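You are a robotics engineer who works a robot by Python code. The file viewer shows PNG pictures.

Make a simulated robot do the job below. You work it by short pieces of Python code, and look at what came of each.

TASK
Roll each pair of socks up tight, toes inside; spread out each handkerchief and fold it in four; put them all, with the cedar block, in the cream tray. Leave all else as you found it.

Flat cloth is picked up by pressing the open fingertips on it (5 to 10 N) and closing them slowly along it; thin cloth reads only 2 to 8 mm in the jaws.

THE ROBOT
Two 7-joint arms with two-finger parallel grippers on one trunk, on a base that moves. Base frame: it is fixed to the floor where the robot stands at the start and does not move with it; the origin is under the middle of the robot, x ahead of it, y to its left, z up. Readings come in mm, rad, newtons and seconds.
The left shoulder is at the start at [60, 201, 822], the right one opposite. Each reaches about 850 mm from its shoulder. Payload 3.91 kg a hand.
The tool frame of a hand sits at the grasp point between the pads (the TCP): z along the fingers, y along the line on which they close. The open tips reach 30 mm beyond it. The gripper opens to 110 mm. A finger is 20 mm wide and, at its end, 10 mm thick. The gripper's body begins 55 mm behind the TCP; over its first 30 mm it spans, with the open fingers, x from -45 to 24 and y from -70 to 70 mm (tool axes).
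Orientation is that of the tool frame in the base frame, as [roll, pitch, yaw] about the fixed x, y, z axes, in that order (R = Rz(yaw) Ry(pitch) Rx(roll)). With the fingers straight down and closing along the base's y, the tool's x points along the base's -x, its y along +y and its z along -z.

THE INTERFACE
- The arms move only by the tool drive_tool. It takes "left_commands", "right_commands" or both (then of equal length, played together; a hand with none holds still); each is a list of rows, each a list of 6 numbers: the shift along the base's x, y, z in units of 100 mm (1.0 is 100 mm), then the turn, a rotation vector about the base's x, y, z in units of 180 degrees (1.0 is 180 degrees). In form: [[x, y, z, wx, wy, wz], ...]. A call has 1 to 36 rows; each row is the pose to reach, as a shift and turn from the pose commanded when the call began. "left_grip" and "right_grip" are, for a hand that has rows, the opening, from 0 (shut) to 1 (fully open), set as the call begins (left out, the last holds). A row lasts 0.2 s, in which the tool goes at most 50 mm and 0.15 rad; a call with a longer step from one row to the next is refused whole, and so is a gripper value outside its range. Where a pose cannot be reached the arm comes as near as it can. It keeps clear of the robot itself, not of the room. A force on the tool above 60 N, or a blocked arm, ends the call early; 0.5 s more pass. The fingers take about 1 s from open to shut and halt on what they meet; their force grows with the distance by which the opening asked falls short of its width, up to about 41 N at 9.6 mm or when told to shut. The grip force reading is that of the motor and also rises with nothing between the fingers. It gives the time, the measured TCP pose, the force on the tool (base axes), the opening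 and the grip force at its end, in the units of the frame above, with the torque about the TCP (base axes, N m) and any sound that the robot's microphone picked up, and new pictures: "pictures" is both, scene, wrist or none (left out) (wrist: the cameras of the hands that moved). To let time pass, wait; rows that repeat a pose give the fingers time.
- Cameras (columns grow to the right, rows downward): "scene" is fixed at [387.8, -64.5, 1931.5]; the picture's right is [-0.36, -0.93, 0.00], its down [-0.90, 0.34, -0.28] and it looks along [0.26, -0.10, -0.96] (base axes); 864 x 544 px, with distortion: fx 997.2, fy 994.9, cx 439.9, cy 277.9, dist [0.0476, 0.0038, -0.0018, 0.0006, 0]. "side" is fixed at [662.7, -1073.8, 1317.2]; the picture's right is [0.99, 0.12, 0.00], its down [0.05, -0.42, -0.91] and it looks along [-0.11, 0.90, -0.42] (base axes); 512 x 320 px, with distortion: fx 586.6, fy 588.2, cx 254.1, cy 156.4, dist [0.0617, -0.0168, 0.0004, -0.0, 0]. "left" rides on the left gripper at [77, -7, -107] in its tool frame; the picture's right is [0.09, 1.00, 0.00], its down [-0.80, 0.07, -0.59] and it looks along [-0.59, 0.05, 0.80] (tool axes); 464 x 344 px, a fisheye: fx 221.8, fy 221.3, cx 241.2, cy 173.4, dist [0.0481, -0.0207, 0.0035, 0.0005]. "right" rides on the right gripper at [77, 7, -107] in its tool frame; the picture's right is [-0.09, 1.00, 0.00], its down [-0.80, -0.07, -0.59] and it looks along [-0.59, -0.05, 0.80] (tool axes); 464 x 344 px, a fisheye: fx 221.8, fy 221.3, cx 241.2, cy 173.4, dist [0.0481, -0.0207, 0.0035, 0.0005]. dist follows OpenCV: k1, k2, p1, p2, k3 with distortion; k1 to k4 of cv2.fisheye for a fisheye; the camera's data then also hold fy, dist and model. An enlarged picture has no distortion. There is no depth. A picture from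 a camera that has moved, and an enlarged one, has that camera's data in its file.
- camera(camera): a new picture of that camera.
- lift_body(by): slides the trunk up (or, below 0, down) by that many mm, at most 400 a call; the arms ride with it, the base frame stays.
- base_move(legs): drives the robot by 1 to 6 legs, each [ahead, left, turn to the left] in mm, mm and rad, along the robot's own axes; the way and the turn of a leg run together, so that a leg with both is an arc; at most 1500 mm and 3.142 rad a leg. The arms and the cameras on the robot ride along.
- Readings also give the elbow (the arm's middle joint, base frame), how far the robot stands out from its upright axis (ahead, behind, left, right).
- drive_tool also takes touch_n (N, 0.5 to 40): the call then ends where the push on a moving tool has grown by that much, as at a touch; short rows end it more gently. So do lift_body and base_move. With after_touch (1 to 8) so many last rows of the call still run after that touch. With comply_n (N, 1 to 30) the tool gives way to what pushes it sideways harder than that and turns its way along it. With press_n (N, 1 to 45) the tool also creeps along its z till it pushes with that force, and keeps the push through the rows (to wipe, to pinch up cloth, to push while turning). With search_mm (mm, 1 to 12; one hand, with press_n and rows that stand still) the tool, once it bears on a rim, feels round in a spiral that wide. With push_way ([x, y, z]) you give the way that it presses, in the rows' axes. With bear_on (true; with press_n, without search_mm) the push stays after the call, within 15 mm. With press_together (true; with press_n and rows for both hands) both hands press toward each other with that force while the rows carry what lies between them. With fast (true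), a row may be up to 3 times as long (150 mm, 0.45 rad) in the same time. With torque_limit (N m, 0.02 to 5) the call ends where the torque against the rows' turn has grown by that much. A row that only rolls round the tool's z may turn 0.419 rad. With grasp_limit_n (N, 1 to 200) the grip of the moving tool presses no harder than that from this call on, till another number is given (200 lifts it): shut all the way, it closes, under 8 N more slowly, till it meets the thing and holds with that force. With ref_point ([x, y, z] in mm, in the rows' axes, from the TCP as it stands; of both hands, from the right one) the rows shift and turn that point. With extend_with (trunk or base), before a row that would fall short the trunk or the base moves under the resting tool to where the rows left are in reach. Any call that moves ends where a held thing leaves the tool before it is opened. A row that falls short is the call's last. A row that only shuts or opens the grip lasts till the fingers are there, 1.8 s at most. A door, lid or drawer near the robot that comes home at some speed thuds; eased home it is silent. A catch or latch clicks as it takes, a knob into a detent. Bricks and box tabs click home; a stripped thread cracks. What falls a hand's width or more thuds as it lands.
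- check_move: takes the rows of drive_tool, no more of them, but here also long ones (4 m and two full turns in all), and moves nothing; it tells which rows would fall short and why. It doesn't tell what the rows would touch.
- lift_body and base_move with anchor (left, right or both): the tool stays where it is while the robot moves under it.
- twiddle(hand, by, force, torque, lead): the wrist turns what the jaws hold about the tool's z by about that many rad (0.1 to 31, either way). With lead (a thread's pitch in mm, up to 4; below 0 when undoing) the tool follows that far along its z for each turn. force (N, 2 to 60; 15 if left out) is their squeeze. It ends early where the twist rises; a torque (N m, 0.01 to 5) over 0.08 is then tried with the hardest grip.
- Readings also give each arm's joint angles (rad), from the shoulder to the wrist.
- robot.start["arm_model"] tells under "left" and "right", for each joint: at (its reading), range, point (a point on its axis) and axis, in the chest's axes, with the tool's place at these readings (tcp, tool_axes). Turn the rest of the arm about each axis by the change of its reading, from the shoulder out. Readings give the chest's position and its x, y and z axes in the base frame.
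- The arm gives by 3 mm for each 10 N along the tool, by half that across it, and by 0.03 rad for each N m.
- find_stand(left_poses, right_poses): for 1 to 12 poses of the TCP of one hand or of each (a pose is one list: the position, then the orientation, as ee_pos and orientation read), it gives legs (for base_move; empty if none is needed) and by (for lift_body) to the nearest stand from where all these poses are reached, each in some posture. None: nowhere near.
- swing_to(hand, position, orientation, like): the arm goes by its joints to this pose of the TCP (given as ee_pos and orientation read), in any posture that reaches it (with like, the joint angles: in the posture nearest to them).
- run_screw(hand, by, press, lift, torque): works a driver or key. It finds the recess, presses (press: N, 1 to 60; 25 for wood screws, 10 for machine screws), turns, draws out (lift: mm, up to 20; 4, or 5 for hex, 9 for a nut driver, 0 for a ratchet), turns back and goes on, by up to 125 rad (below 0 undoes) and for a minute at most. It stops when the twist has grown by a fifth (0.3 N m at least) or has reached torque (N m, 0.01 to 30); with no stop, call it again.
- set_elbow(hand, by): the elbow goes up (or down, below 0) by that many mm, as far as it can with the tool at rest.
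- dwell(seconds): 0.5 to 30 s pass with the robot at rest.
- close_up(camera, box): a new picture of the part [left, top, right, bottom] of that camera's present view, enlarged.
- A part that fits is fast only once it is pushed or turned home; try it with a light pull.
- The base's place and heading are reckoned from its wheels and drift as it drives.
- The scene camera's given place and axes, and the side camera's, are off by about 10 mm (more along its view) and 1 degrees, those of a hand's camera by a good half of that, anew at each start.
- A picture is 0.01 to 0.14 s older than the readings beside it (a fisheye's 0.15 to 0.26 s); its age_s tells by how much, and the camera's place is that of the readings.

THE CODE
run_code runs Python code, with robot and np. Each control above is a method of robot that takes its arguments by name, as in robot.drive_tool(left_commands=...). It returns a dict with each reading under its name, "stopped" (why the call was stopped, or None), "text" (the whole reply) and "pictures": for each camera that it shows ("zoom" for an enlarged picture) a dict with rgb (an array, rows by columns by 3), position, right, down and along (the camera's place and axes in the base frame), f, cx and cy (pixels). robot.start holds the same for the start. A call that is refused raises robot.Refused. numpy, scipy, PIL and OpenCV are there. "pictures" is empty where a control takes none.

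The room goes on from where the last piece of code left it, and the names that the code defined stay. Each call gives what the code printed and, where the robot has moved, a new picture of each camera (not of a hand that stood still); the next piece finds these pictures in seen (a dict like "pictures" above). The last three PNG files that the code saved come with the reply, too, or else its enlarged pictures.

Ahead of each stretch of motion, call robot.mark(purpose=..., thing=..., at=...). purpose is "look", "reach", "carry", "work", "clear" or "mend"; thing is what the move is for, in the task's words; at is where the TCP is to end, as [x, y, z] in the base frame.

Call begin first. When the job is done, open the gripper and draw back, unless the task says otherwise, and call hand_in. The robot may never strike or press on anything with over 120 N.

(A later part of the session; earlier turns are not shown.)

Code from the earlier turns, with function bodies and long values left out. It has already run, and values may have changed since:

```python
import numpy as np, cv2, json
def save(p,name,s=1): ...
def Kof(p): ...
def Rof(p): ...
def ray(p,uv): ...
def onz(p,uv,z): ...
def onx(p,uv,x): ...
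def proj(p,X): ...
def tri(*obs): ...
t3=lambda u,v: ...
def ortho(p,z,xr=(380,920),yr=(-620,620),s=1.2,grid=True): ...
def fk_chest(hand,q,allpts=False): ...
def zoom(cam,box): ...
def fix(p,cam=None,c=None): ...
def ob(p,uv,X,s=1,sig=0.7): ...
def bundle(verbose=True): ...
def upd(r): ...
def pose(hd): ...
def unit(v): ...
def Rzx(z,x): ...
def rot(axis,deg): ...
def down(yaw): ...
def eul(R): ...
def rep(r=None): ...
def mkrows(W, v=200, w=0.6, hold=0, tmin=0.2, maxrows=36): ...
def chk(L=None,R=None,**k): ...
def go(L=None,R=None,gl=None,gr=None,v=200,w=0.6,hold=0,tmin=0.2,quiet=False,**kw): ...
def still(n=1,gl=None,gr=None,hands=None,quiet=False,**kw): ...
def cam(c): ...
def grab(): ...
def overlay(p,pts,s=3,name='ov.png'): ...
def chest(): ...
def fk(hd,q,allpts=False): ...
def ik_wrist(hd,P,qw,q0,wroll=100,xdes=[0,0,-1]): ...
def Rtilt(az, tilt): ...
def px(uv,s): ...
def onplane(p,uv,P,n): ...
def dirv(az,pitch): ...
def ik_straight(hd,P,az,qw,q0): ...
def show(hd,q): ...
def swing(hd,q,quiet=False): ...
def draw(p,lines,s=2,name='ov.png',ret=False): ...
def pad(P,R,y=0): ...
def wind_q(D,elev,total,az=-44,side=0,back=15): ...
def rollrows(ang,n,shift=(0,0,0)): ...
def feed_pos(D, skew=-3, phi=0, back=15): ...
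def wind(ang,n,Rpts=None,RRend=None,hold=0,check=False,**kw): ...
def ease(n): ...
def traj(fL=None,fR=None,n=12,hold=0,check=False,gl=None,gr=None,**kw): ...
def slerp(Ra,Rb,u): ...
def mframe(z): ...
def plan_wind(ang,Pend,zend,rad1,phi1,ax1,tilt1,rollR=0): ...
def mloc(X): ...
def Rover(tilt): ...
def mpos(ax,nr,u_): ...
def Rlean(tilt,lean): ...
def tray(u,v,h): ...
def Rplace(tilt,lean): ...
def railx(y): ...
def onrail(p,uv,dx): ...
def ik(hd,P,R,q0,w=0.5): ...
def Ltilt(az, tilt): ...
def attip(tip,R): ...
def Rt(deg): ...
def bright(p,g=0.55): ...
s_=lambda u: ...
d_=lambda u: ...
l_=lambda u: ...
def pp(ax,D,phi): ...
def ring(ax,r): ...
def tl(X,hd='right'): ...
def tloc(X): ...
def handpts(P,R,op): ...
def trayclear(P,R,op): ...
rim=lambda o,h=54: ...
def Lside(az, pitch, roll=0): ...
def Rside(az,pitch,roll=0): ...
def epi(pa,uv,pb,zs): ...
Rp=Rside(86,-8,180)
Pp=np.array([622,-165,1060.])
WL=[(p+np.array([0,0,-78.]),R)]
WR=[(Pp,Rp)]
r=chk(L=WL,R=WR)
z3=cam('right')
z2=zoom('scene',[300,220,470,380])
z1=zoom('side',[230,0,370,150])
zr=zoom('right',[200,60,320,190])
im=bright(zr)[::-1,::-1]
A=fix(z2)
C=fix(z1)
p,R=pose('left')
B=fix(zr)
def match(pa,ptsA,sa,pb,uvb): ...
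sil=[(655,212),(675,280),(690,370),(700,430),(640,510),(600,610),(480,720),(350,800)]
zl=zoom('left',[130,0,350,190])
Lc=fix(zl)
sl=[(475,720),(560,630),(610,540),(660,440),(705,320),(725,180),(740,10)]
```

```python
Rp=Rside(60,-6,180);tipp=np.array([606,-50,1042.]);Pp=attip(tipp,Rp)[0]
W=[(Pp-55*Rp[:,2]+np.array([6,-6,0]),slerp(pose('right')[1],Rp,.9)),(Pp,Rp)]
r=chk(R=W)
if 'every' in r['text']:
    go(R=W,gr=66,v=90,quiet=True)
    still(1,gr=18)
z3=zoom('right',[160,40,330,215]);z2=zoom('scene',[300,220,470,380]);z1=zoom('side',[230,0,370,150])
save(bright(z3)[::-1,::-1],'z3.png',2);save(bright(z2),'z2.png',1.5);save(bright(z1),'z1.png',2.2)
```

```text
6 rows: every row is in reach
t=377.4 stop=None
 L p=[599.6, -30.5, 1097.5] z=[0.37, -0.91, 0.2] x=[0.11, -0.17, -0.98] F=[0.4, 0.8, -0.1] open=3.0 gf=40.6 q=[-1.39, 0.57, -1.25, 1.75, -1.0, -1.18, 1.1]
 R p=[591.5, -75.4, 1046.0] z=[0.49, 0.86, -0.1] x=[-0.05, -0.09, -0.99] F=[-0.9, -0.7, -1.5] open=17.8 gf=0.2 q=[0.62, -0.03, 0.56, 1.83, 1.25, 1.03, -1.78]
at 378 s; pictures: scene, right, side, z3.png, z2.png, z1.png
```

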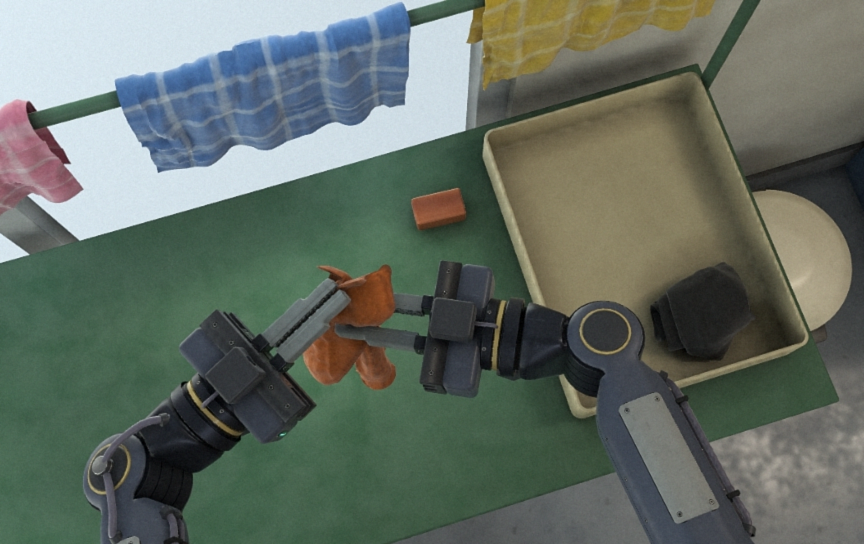

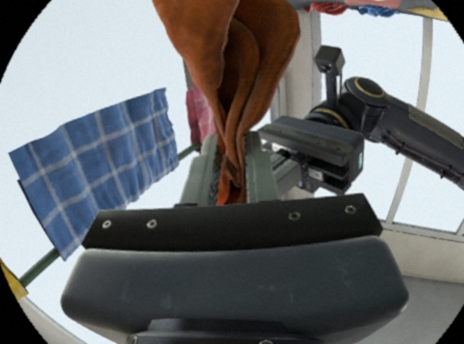

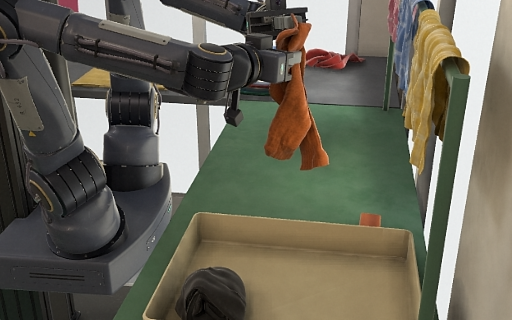

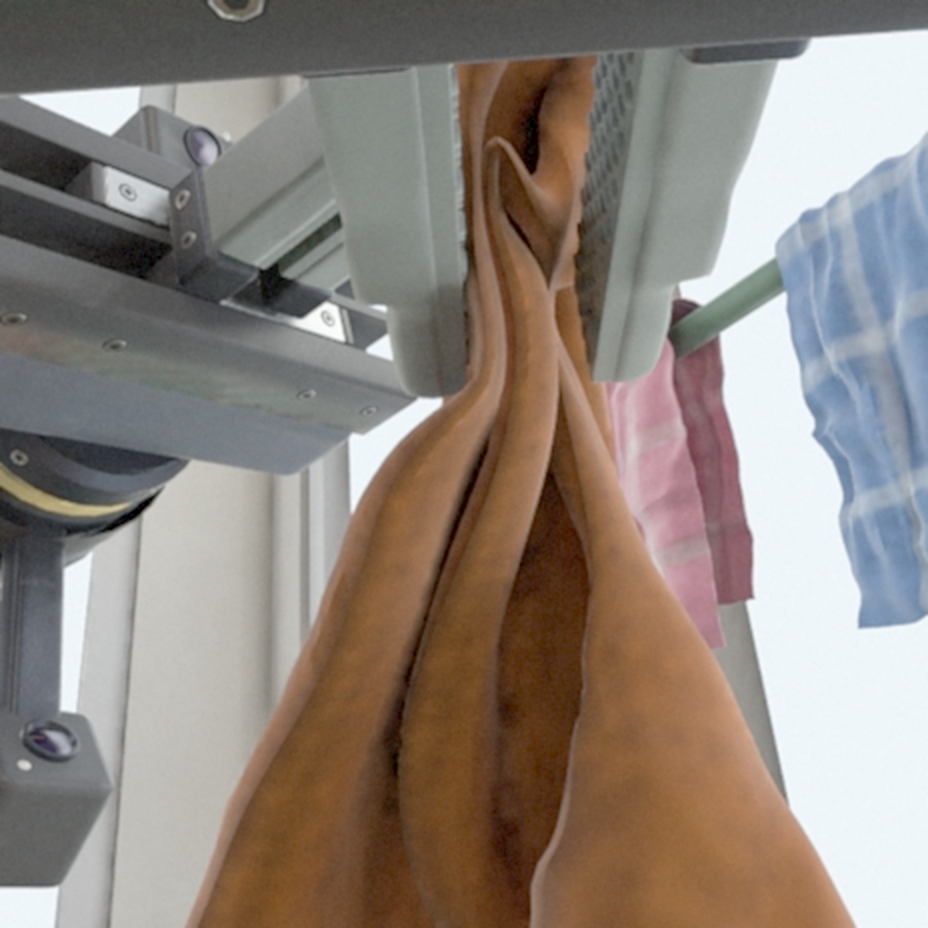

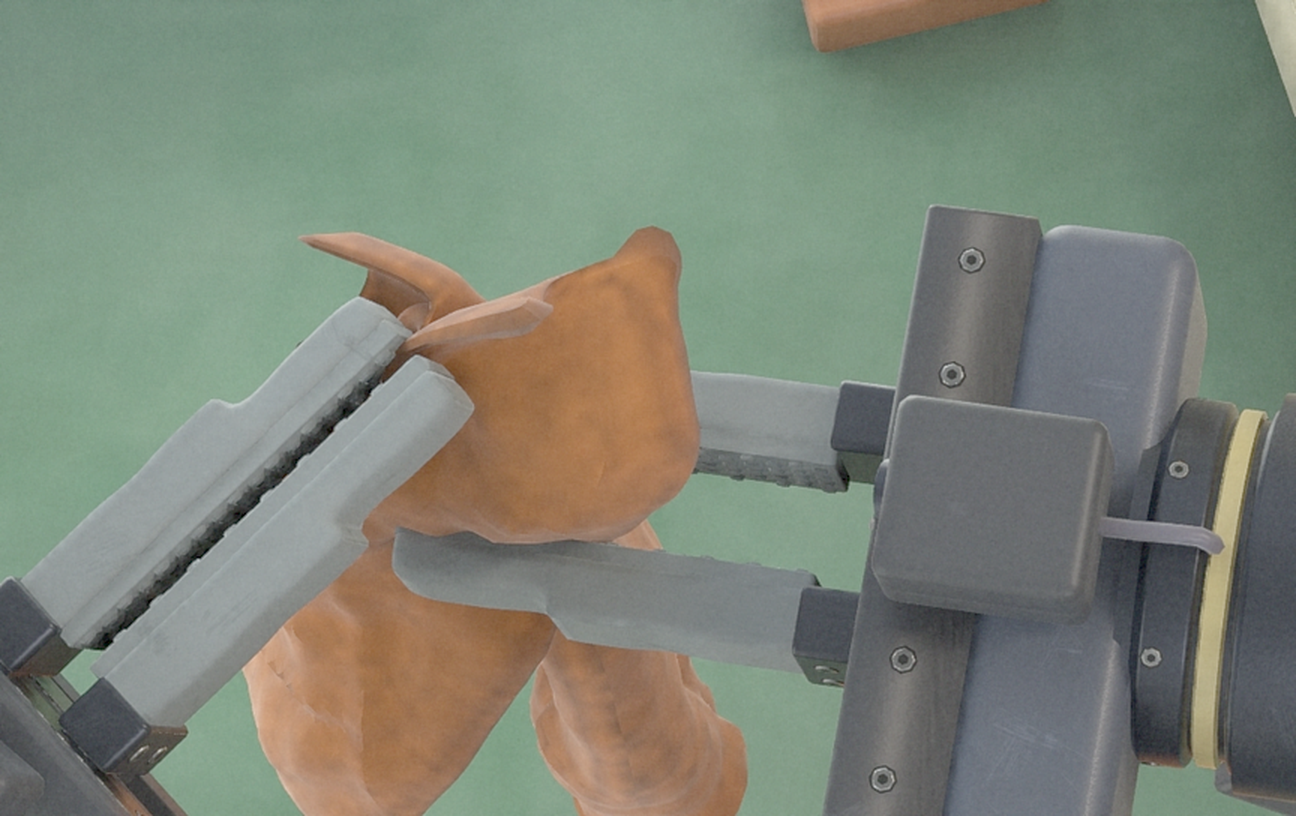

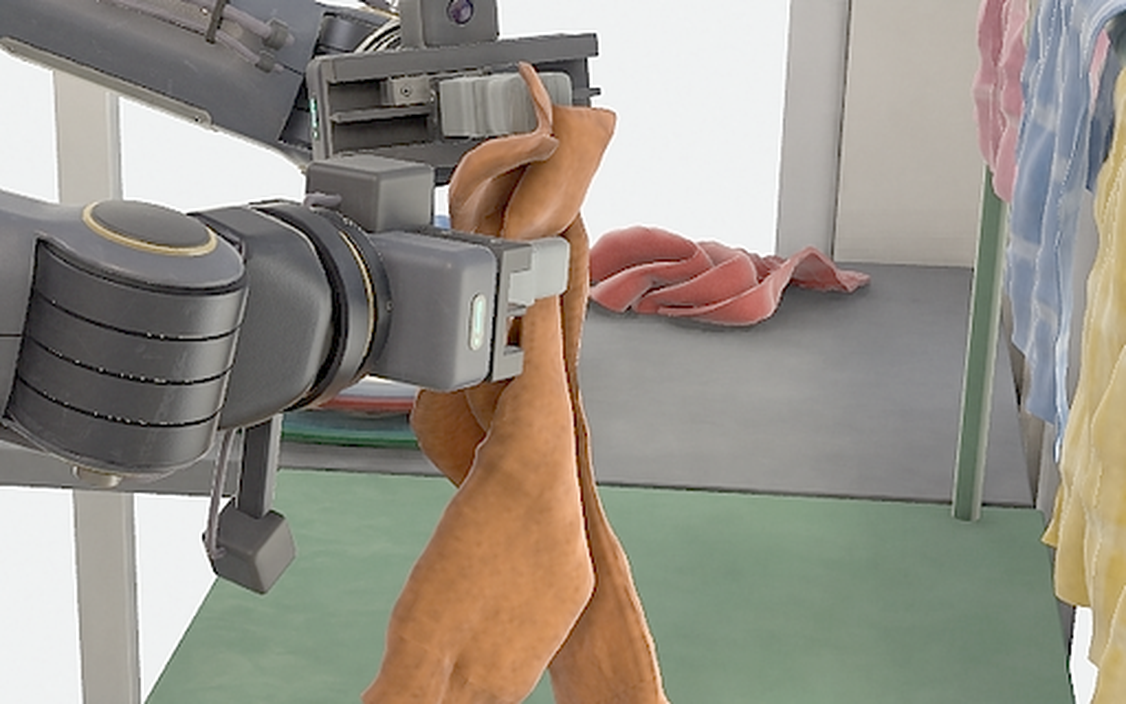

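```python
pR,RR=pose('right')
Rp=Rside(76,-6,180);Pq=attip([582,-108,1046],Rp)[0]
still(1,gr=50,quiet=True)
go(R=[(pR-38*RR[:,2],RR),(Pq,Rp)],v=90,quiet=True)
still(1,gr=28)
z3=zoom('right',[160,30,330,215]);z2=zoom('scene',[300,220,470,380]);z1=zoom('side',[230,0,370,150])
save(bright(z3)[::-1,::-1],'z3.png',2);save(bright(z2),'z2.png',1.5);save(bright(z1),'z1.png',2.2)
```

```text
t=384.2 stop=None
 L p=[599.6, -30.7, 1097.5] z=[0.37, -0.91, 0.2] x=[0.11, -0.17, -0.98] F=[0.6, 0.7, -0.3] open=3.0 gf=40.7 q=[-1.39, 0.57, -1.25, 1.75, -1.0, -1.18, 1.1]
 R p=[575.1, -137.6, 1049.5] z=[0.24, 0.97, -0.1] x=[-0.03, -0.1, -0.99] F=[-0.5, -0.3, -1.6] open=28.1 gf=0.0 q=[0.68, 0.11, 0.45, 1.6, 1.09, 1.48, -1.75]
at 385 s; pictures: scene, right, side, z3.png, z2.png, z1.png
```

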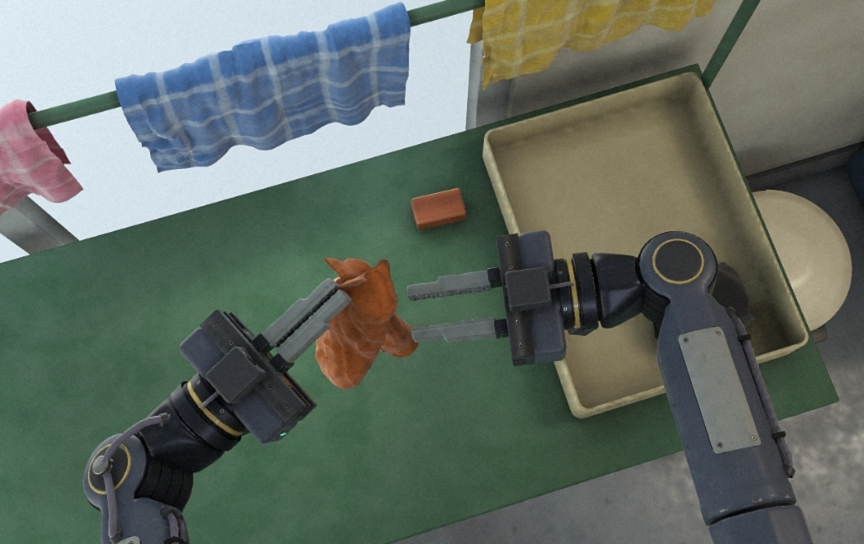

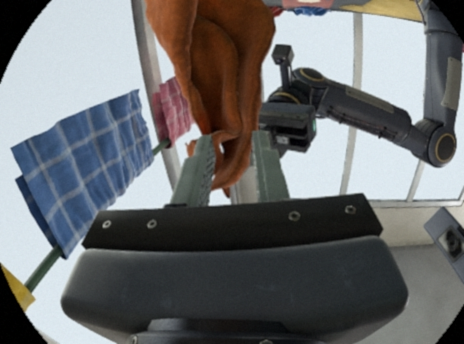

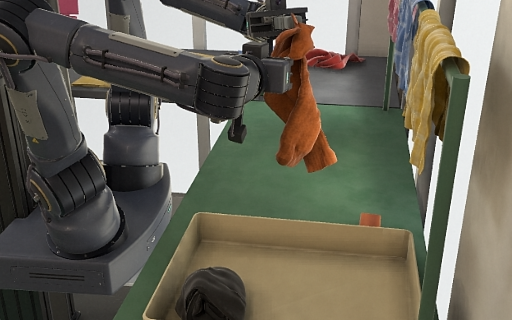

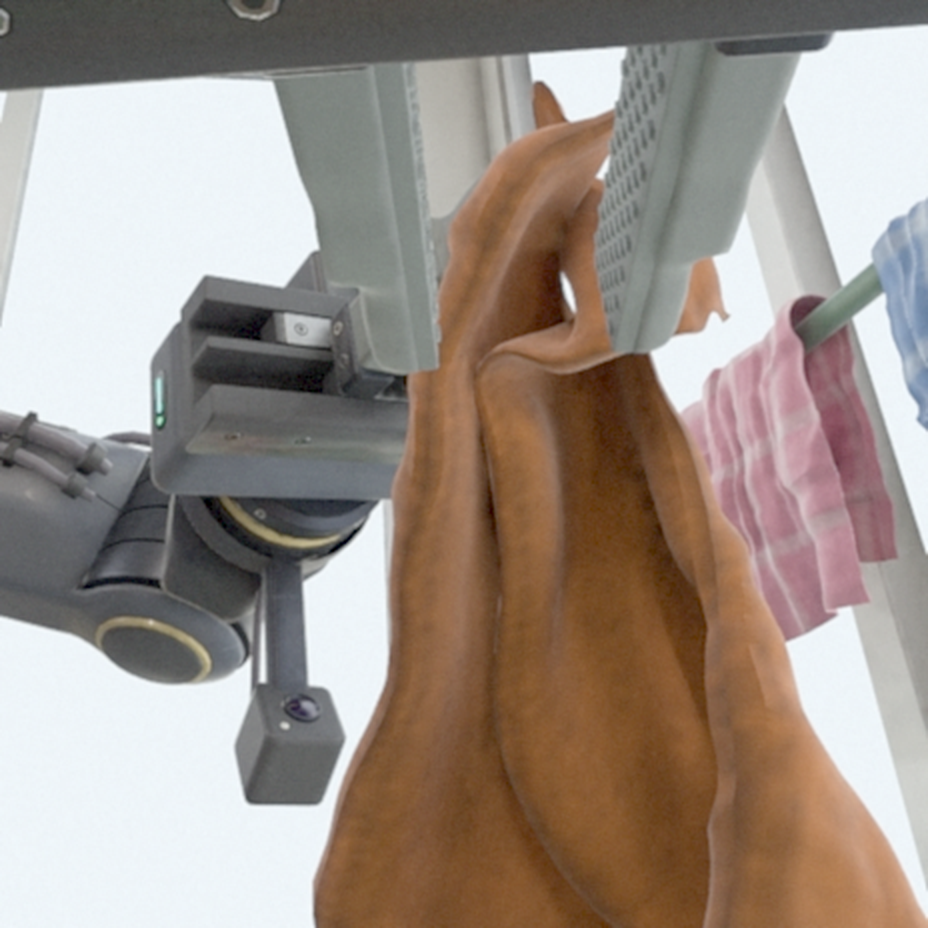

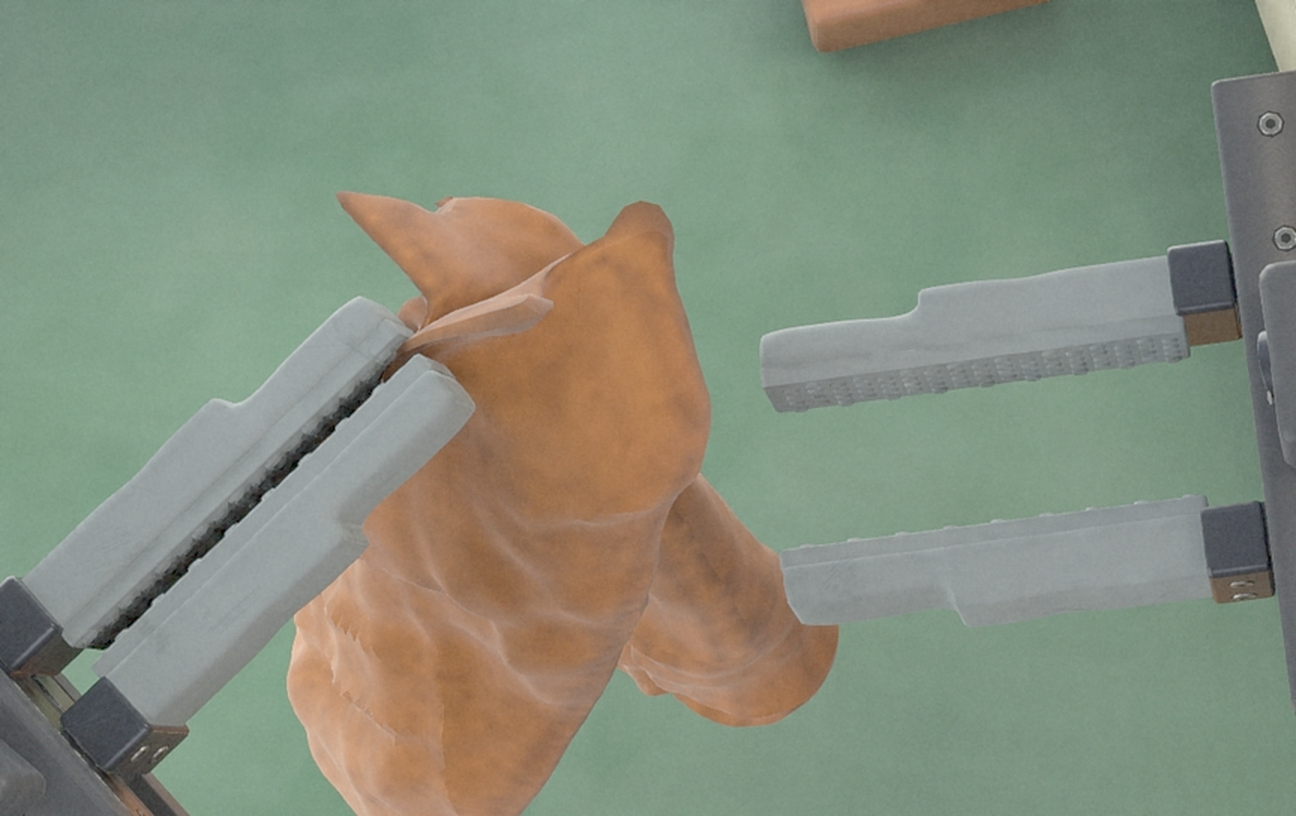

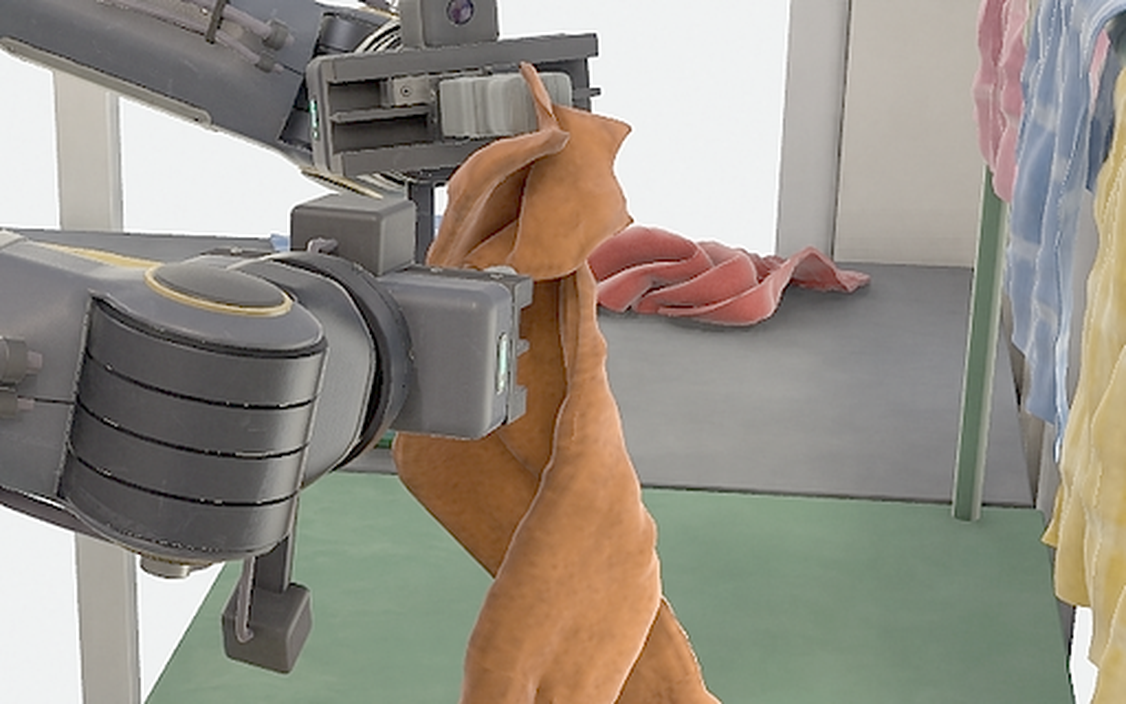

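```python
B=fix(z3);C=fix(z1);A=fix(z2)
f=lambda uv:px((928-uv[0],928-uv[1]),2)
print('kink',tri((B,f((485,365))),(C,px((468,258),2.2))))
print('inner flap low',tri((B,f((570,372))),(C,px((545,279),2.2))))
sil=[(670,230),(690,330),(710,410),(690,480),(655,570),(610,680),(560,770),(520,815)]
for uv in[(470,280),(440,400),(425,520),(410,650)]: print(uv,match(A,sil,1.5,B,f(uv)))
def fingers(P,R,op):
    L=[]
    for s in(-1,1):
        a,b=s*op/2,s*(op/2+10)
        L.append([P+R@np.array(v) for v in[(10,a,-5),(10,a,30),(10,b,30),(10,b,-5),(10,b,30),(-10,b,30),(-10,a,30),(10,a,30)]])
    return L
pR,RR=pose('right')
Pt=attip([597,-52,1036],RR)[0]
im=draw(z3,fingers(Pt,RR,28)+fingers(Pt-28*RR[:,2],RR,28),2,ret=True);save((255*(im/255.)**.55)[::-1,::-1],'z3.png')
im=draw(z2,fingers(Pt,RR,28)+fingers(Pt-28*RR[:,2],RR,28),1.5,ret=True);save((255*(im/255.)**.55),'z2.png')
```

```text
kink (array([ 586.6,  -72.7, 1049. ]), [1.4, 1.4])
inner flap low (array([ 610.9,  -71. , 1044.9]), [7.4, 7.4])
(470, 280) (array([ 579.3,  -89.6, 1060.9]), [0.0, 0.0])
(440, 400) (array([ 573.4,  -80.9, 1039.6]), [0.2, 0.2])
(425, 520) (array([ 570.6,  -75. , 1018.8]), [0.1, 0.1])
(410, 650) (array([568. , -68.9, 997.9]), [0.3, 0.3])
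at 385 s; pictures: z3.png, z2.png
```

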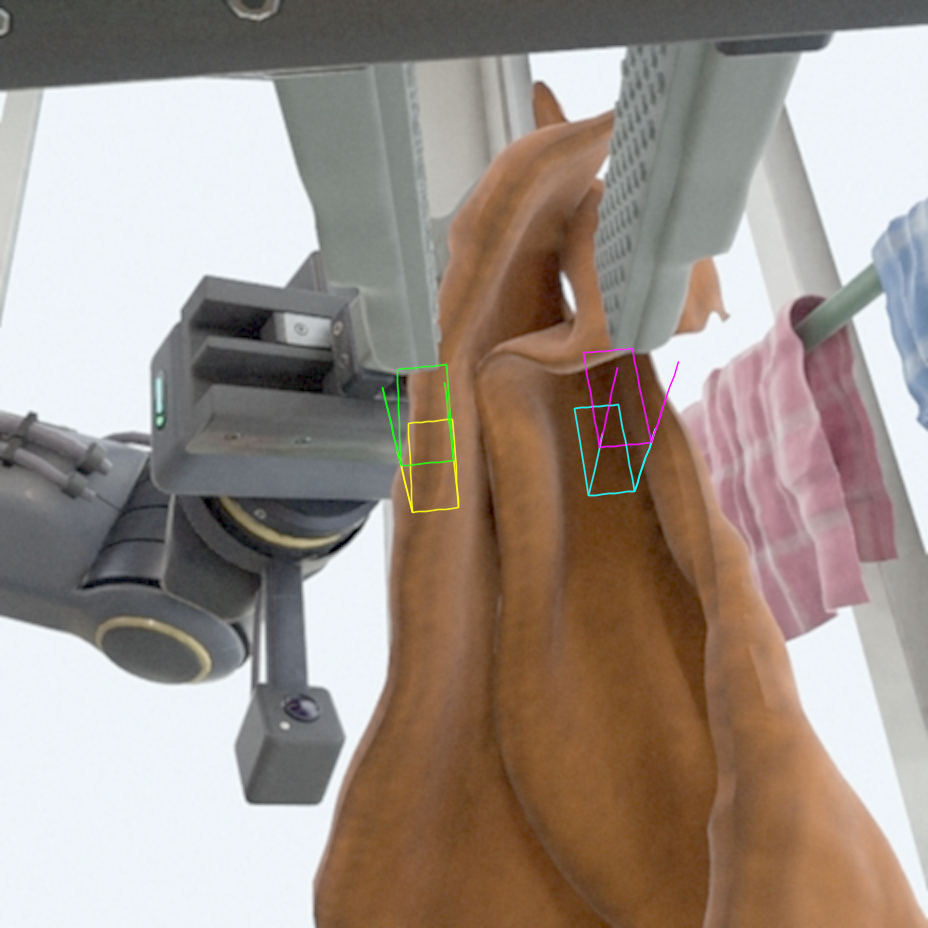

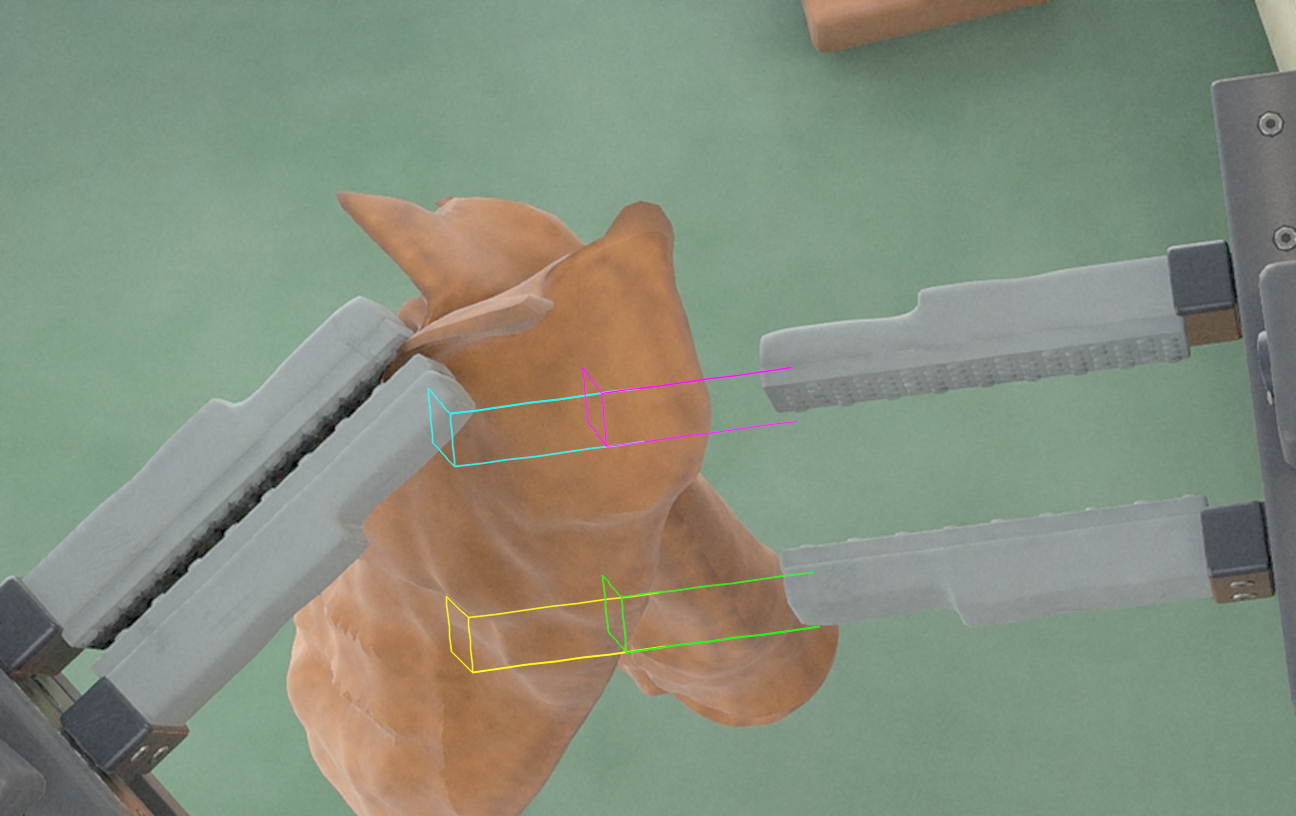

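```python
Rp=Rside(72,-6,180);Pt=attip([593,-48,1030],Rp)[0]
W=[(Pt-52*Rp[:,2],Rp),(Pt,Rp)]
go(R=W,gr=39,v=70,quiet=True)
go(R=[(Pt+np.array([2,2,0.]),Rp)],gr=0,hold=4)
z3=zoom('right',[160,30,330,215]);z2=zoom('scene',[300,220,470,380]);z1=zoom('side',[230,0,370,150])
save(bright(z3)[::-1,::-1],'z3.png',2);save(bright(z2),'z2.png',1.5);save(bright(z1),'z1.png',2.2)
```

```text
t=389.1 stop=None
 L p=[599.5, -30.5, 1097.5] z=[0.37, -0.91, 0.2] x=[0.11, -0.17, -0.98] F=[0.6, 0.9, -0.5] open=3.0 gf=40.8 q=[-1.39, 0.57, -1.25, 1.75, -1.0, -1.18, 1.1]
 R p=[585.0, -74.1, 1032.7] z=[0.31, 0.95, -0.1] x=[-0.03, -0.1, -0.99] F=[-1.2, -0.3, -1.2] open=3.6 gf=41.0 q=[0.59, 0.09, 0.52, 1.75, 1.15, 1.21, -1.81]
at 390 s; pictures: scene, right, side, z3.png, z2.png, z1.png
```

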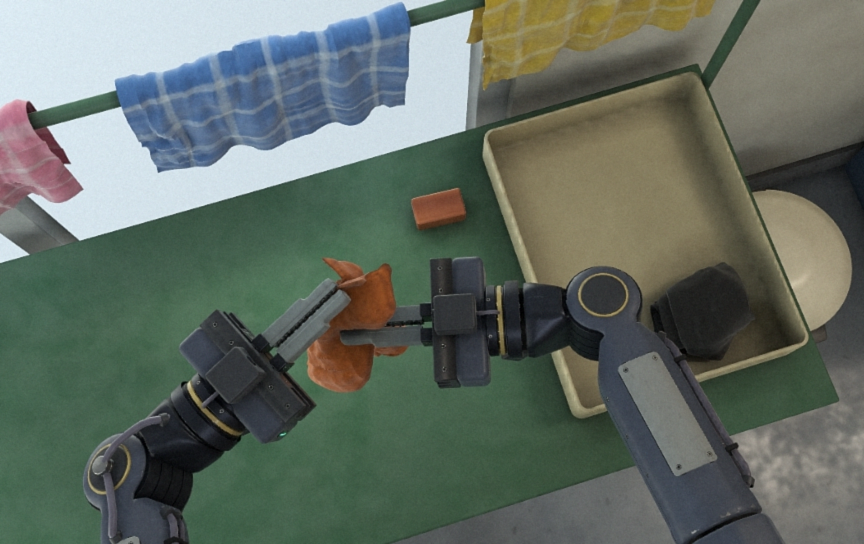

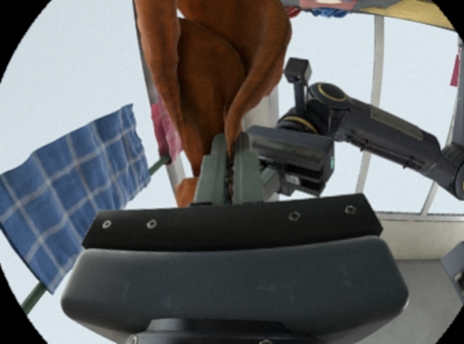

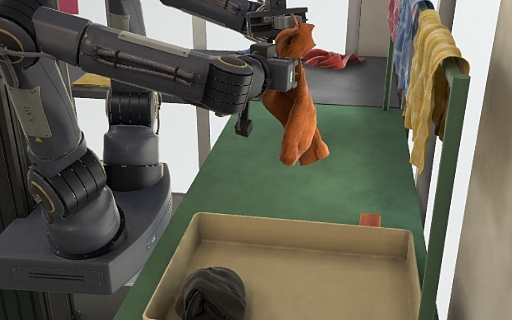

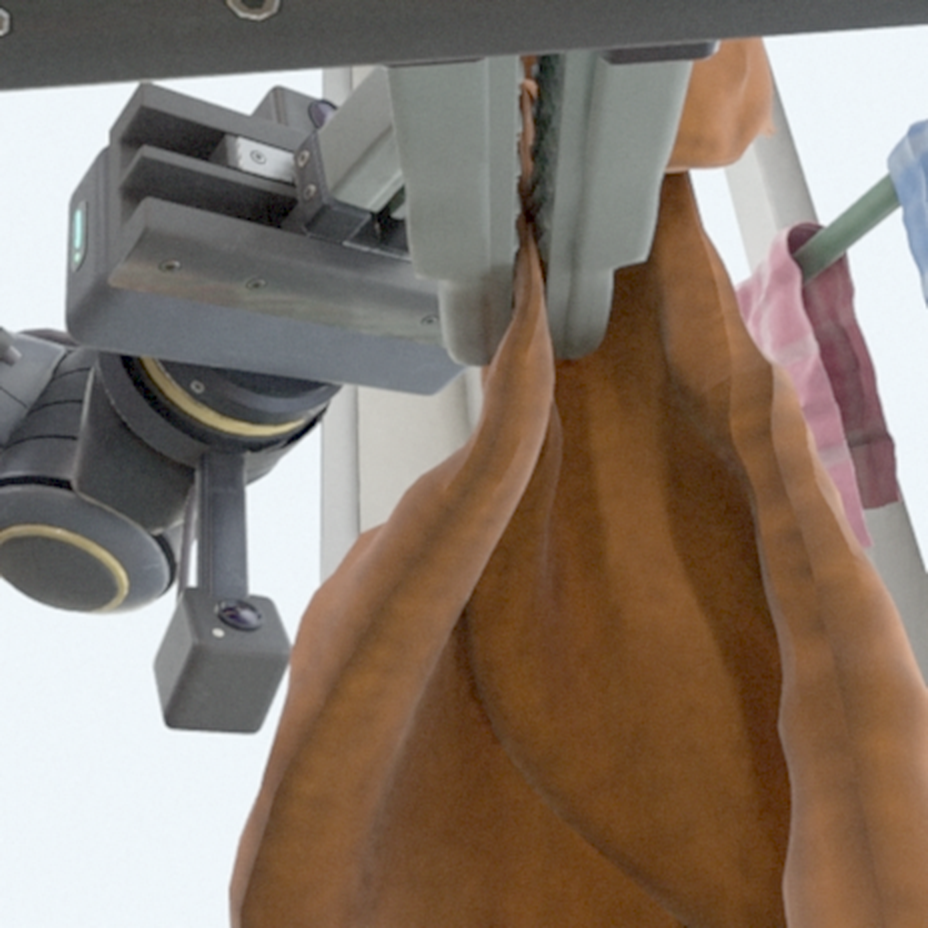

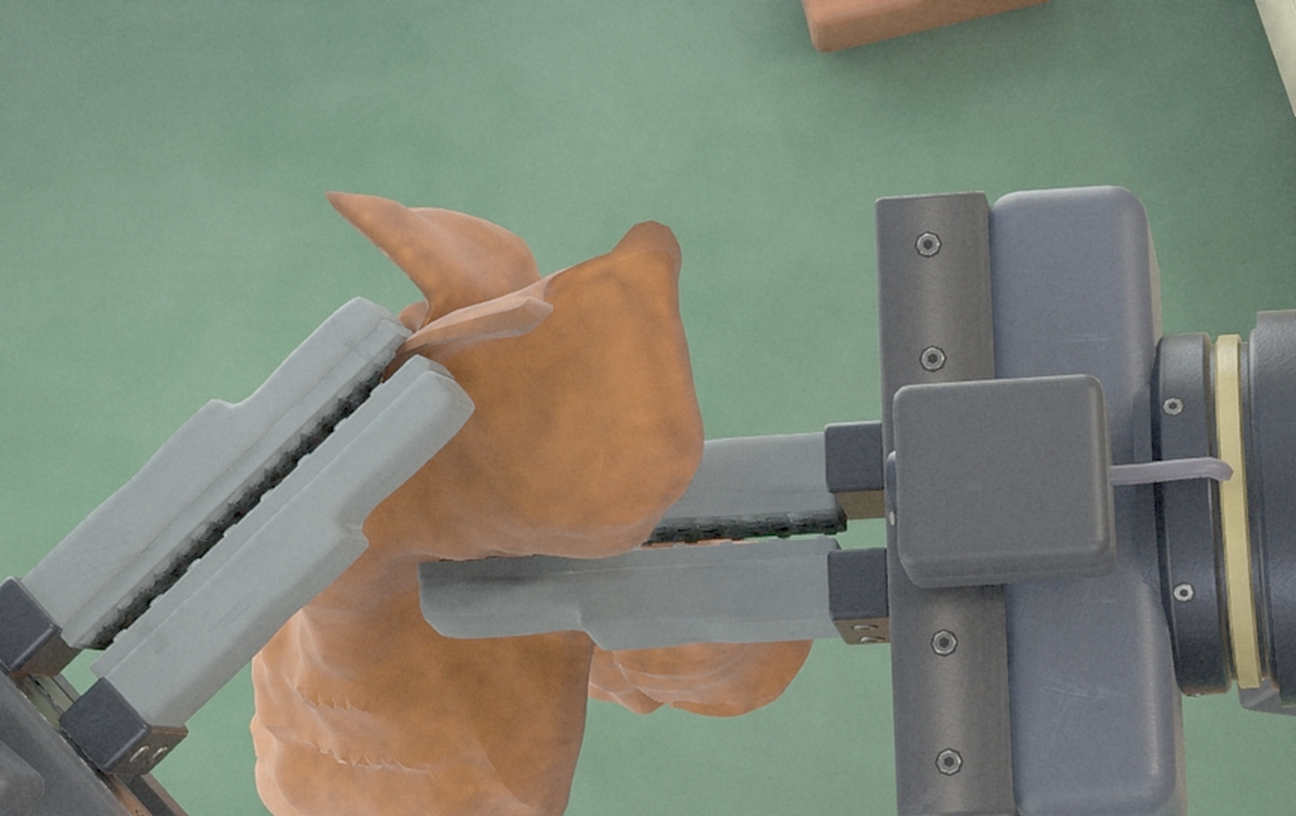

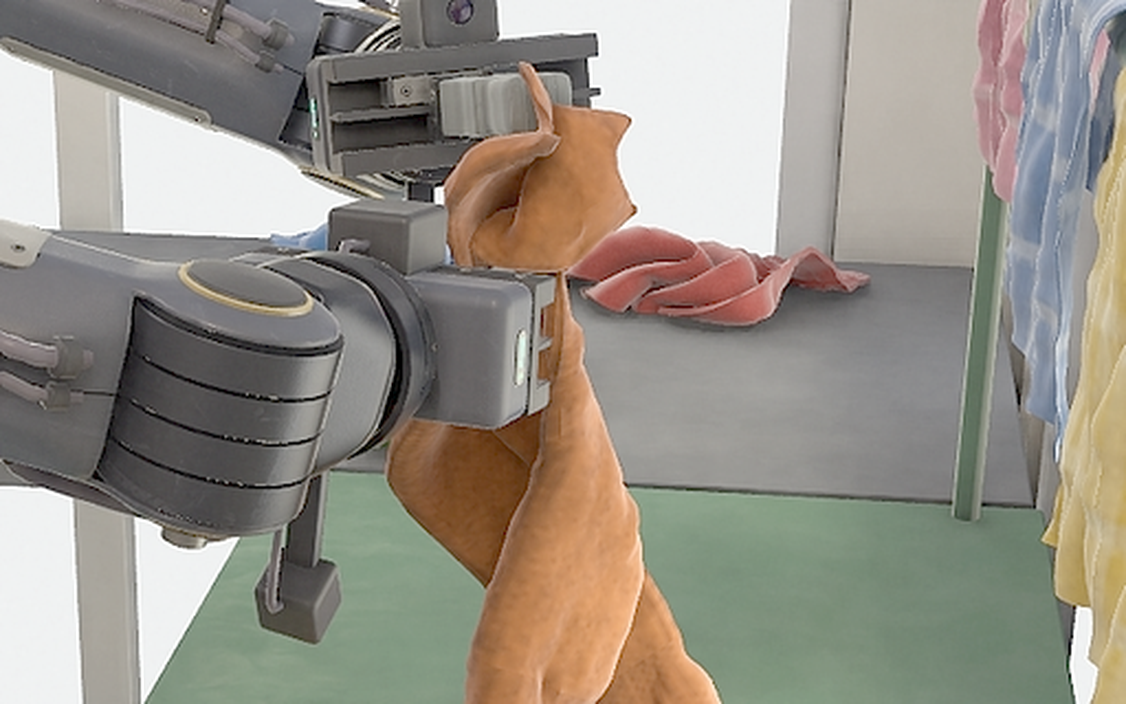

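```python
p,R=pose('left')
still(1,gl=30,quiet=True)
go(L=[(p-55*R[:,2]+np.array([0,0,-5.]),R)],v=110)
z3=zoom('left',[130,0,350,200]);z2=zoom('scene',[300,220,470,380]);z1=zoom('side',[230,0,370,150])
save(bright(z3)[::-1,::-1],'z3.png',2);save(bright(z2),'z2.png',1.5);save(bright(z1),'z1.png',2.2)
```

```text
t=395.1 stop=None
 L p=[578.9, 19.3, 1080.8] z=[0.37, -0.91, 0.2] x=[0.11, -0.17, -0.98] F=[1.1, 0.6, 0.0] open=30.0 gf=0.1 q=[-1.43, 0.45, -1.34, 1.89, -1.1, -1.24, 1.04]
 R p=[585.3, -74.5, 1032.8] z=[0.31, 0.95, -0.1] x=[-0.03, -0.1, -0.99] F=[-0.7, -0.5, -1.5] open=3.6 gf=41.5 q=[0.59, 0.09, 0.52, 1.74, 1.15, 1.21, -1.81]
at 396 s; pictures: scene, left, side, z3.png, z2.png, z1.png
```

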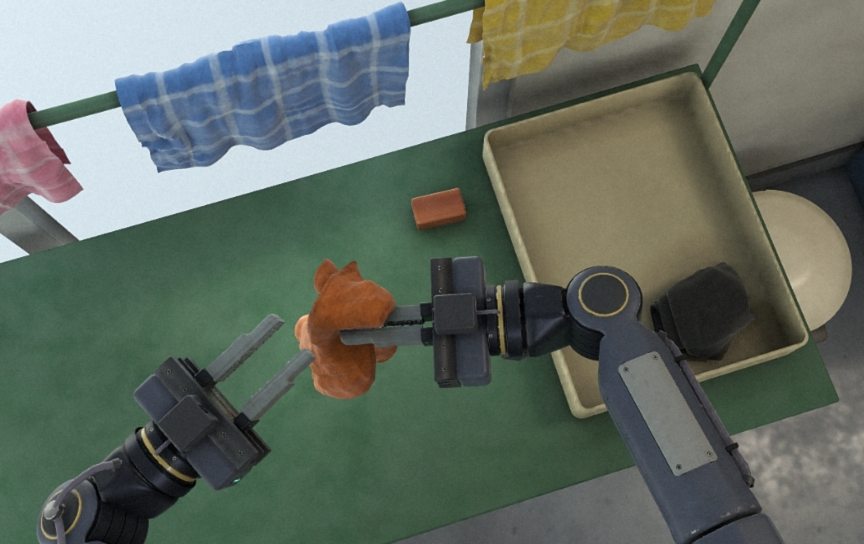

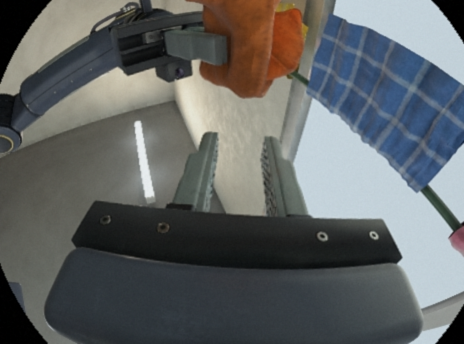

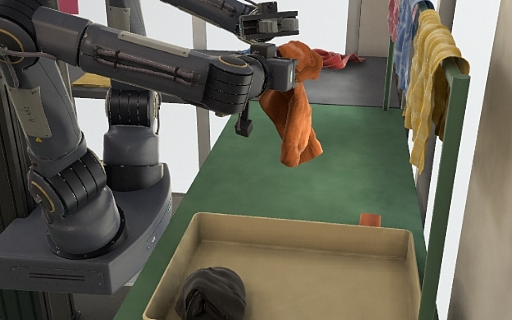

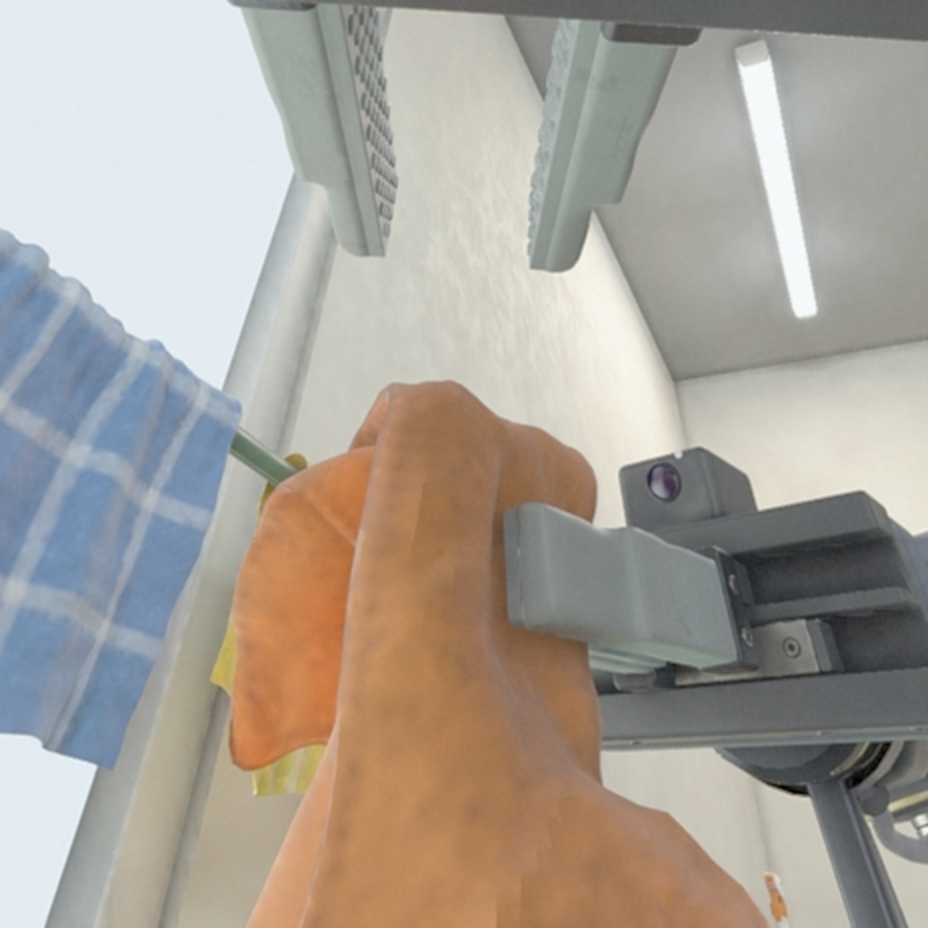

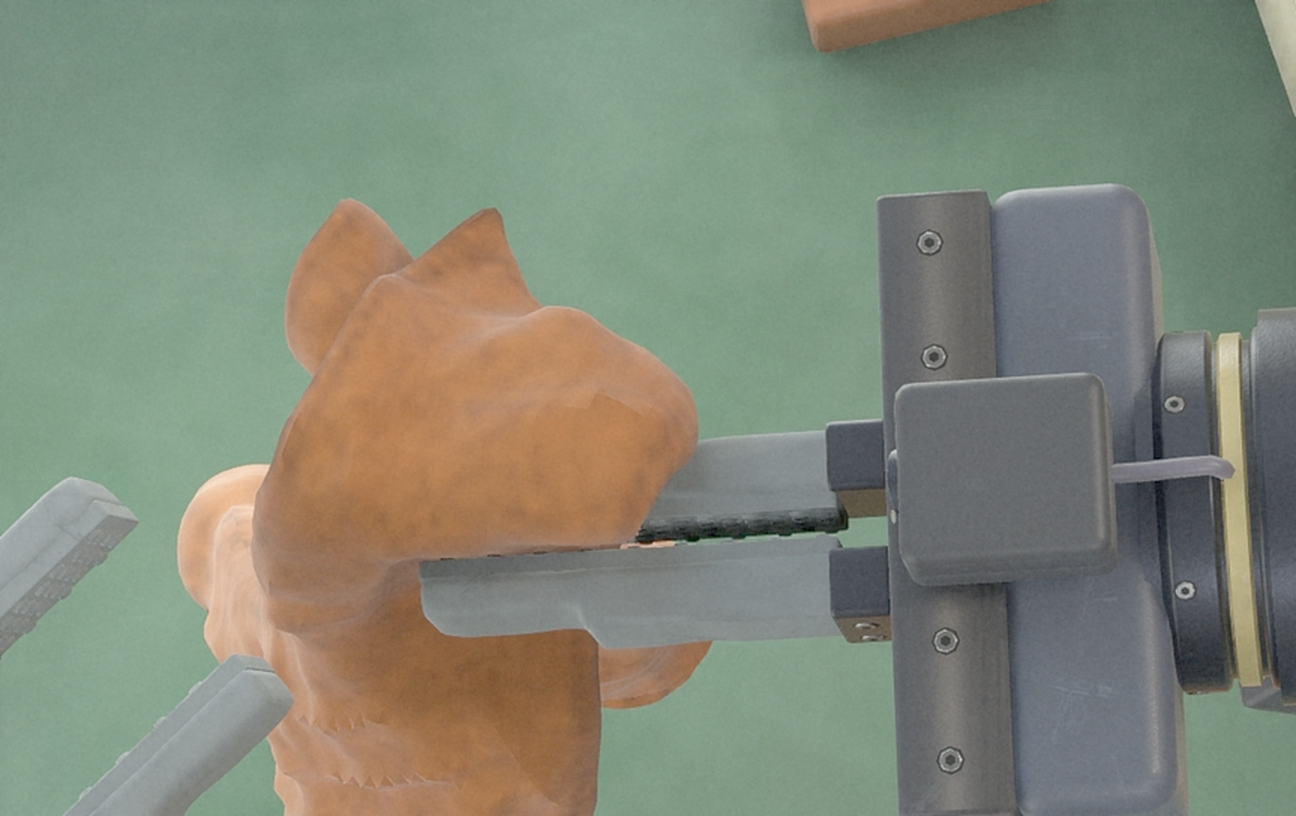

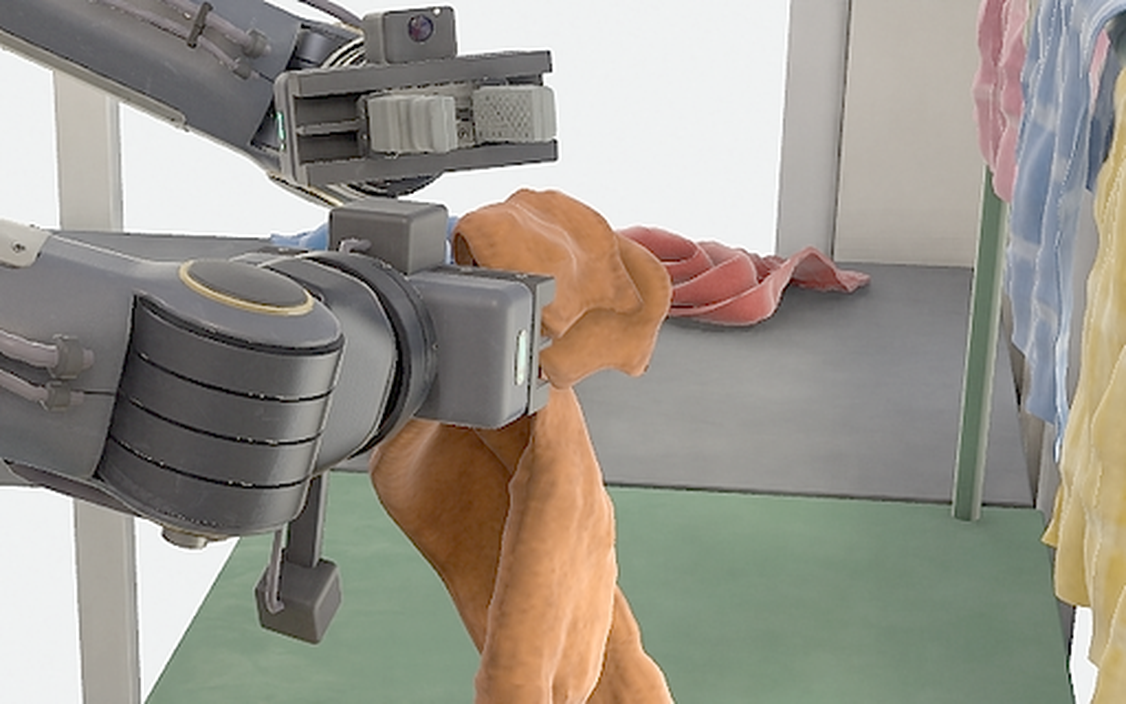

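```python
A=fix(z2);C=fix(z1);B=fix(z3)
f=lambda uv:px((928-uv[0],928-uv[1]),2)
pR,RR=pose('right');tipR=pR+30*RR[:,2]
def rl(X): v=np.array(X)-tipR;return np.round([v@RR[:,2],-v@RR[:,1],v[2]],0)  # beyond the right tips, toward the far side, up
print('y',RR[:,1].round(2))
for nm,o in[('inner toe instep corner',[(C,px((640,374),2.2)),(B,f((240,765)))]),
            ('inner toe heel corner',[(C,px((556,387),2.2)),(B,f((258,795)))]),
            ('inner toe far',[(A,px((345,200),1.5)),(C,px((670,285),2.2))]),
            ('outer toe corner',[(A,px((493,210),1.5)),(C,px((641,298),2.2))]),
            ('outer instep fold',[(A,px((385,277),1.5)),(C,px((608,228),2.2))]),
            ('outer top',[(A,px((285,420),1.5)),(B,f((392,385)))]),
            ('outer instep edge low',[(A,px((255,520),1.5)),(B,f((355,570)))]),
            ('inner instep edge',[(A,px((288,300),1.5)),(B,f((280,488)))]),
            ('outer heel bulge',[(A,px((697,420),1.5)),(B,f((593,470)))])]:
    X,e=tri(*o);print(nm,X,e,rl(X))
zr=zoom('right',[140,60,300,215]);save(bright(zr)[::-1,::-1],'z3.png',2)
```

```text
y [-0.95  0.31 -0.01]
inner toe instep corner [ 654.1  -58.2 1000.7] [0.6, 0.6] [ 10.  60. -29.]
inner toe heel corner [622.2 -23.5 988.8] [6.1, 6.1] [ 34.  19. -41.]
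inner toe far [ 663.2  -53.9 1034.3] [0.9, 0.9] [13. 68.  5.]
outer toe corner [ 652.2  -78.5 1035.7] [1.4, 1.4] [-13.  65.   6.]
outer instep fold [ 639.5  -56.3 1056.8] [0.2, 0.2] [ 2. 46. 27.]
outer top [ 617.7  -32.3 1065.3] [0.8, 0.8] [17. 18. 36.]
outer instep edge low [ 613.3  -19.8 1023.3] [1.0, 1.0] [31. 10. -6.]
inner instep edge [ 644.9  -38.2 1046.3] [0.6, 0.6] [21. 45. 17.]
outer heel bulge [ 588.9  -99.7 1070.5] [3.3, 3.3] [-57.  11.  41.]
at 397 s; pictures: z3.png
```

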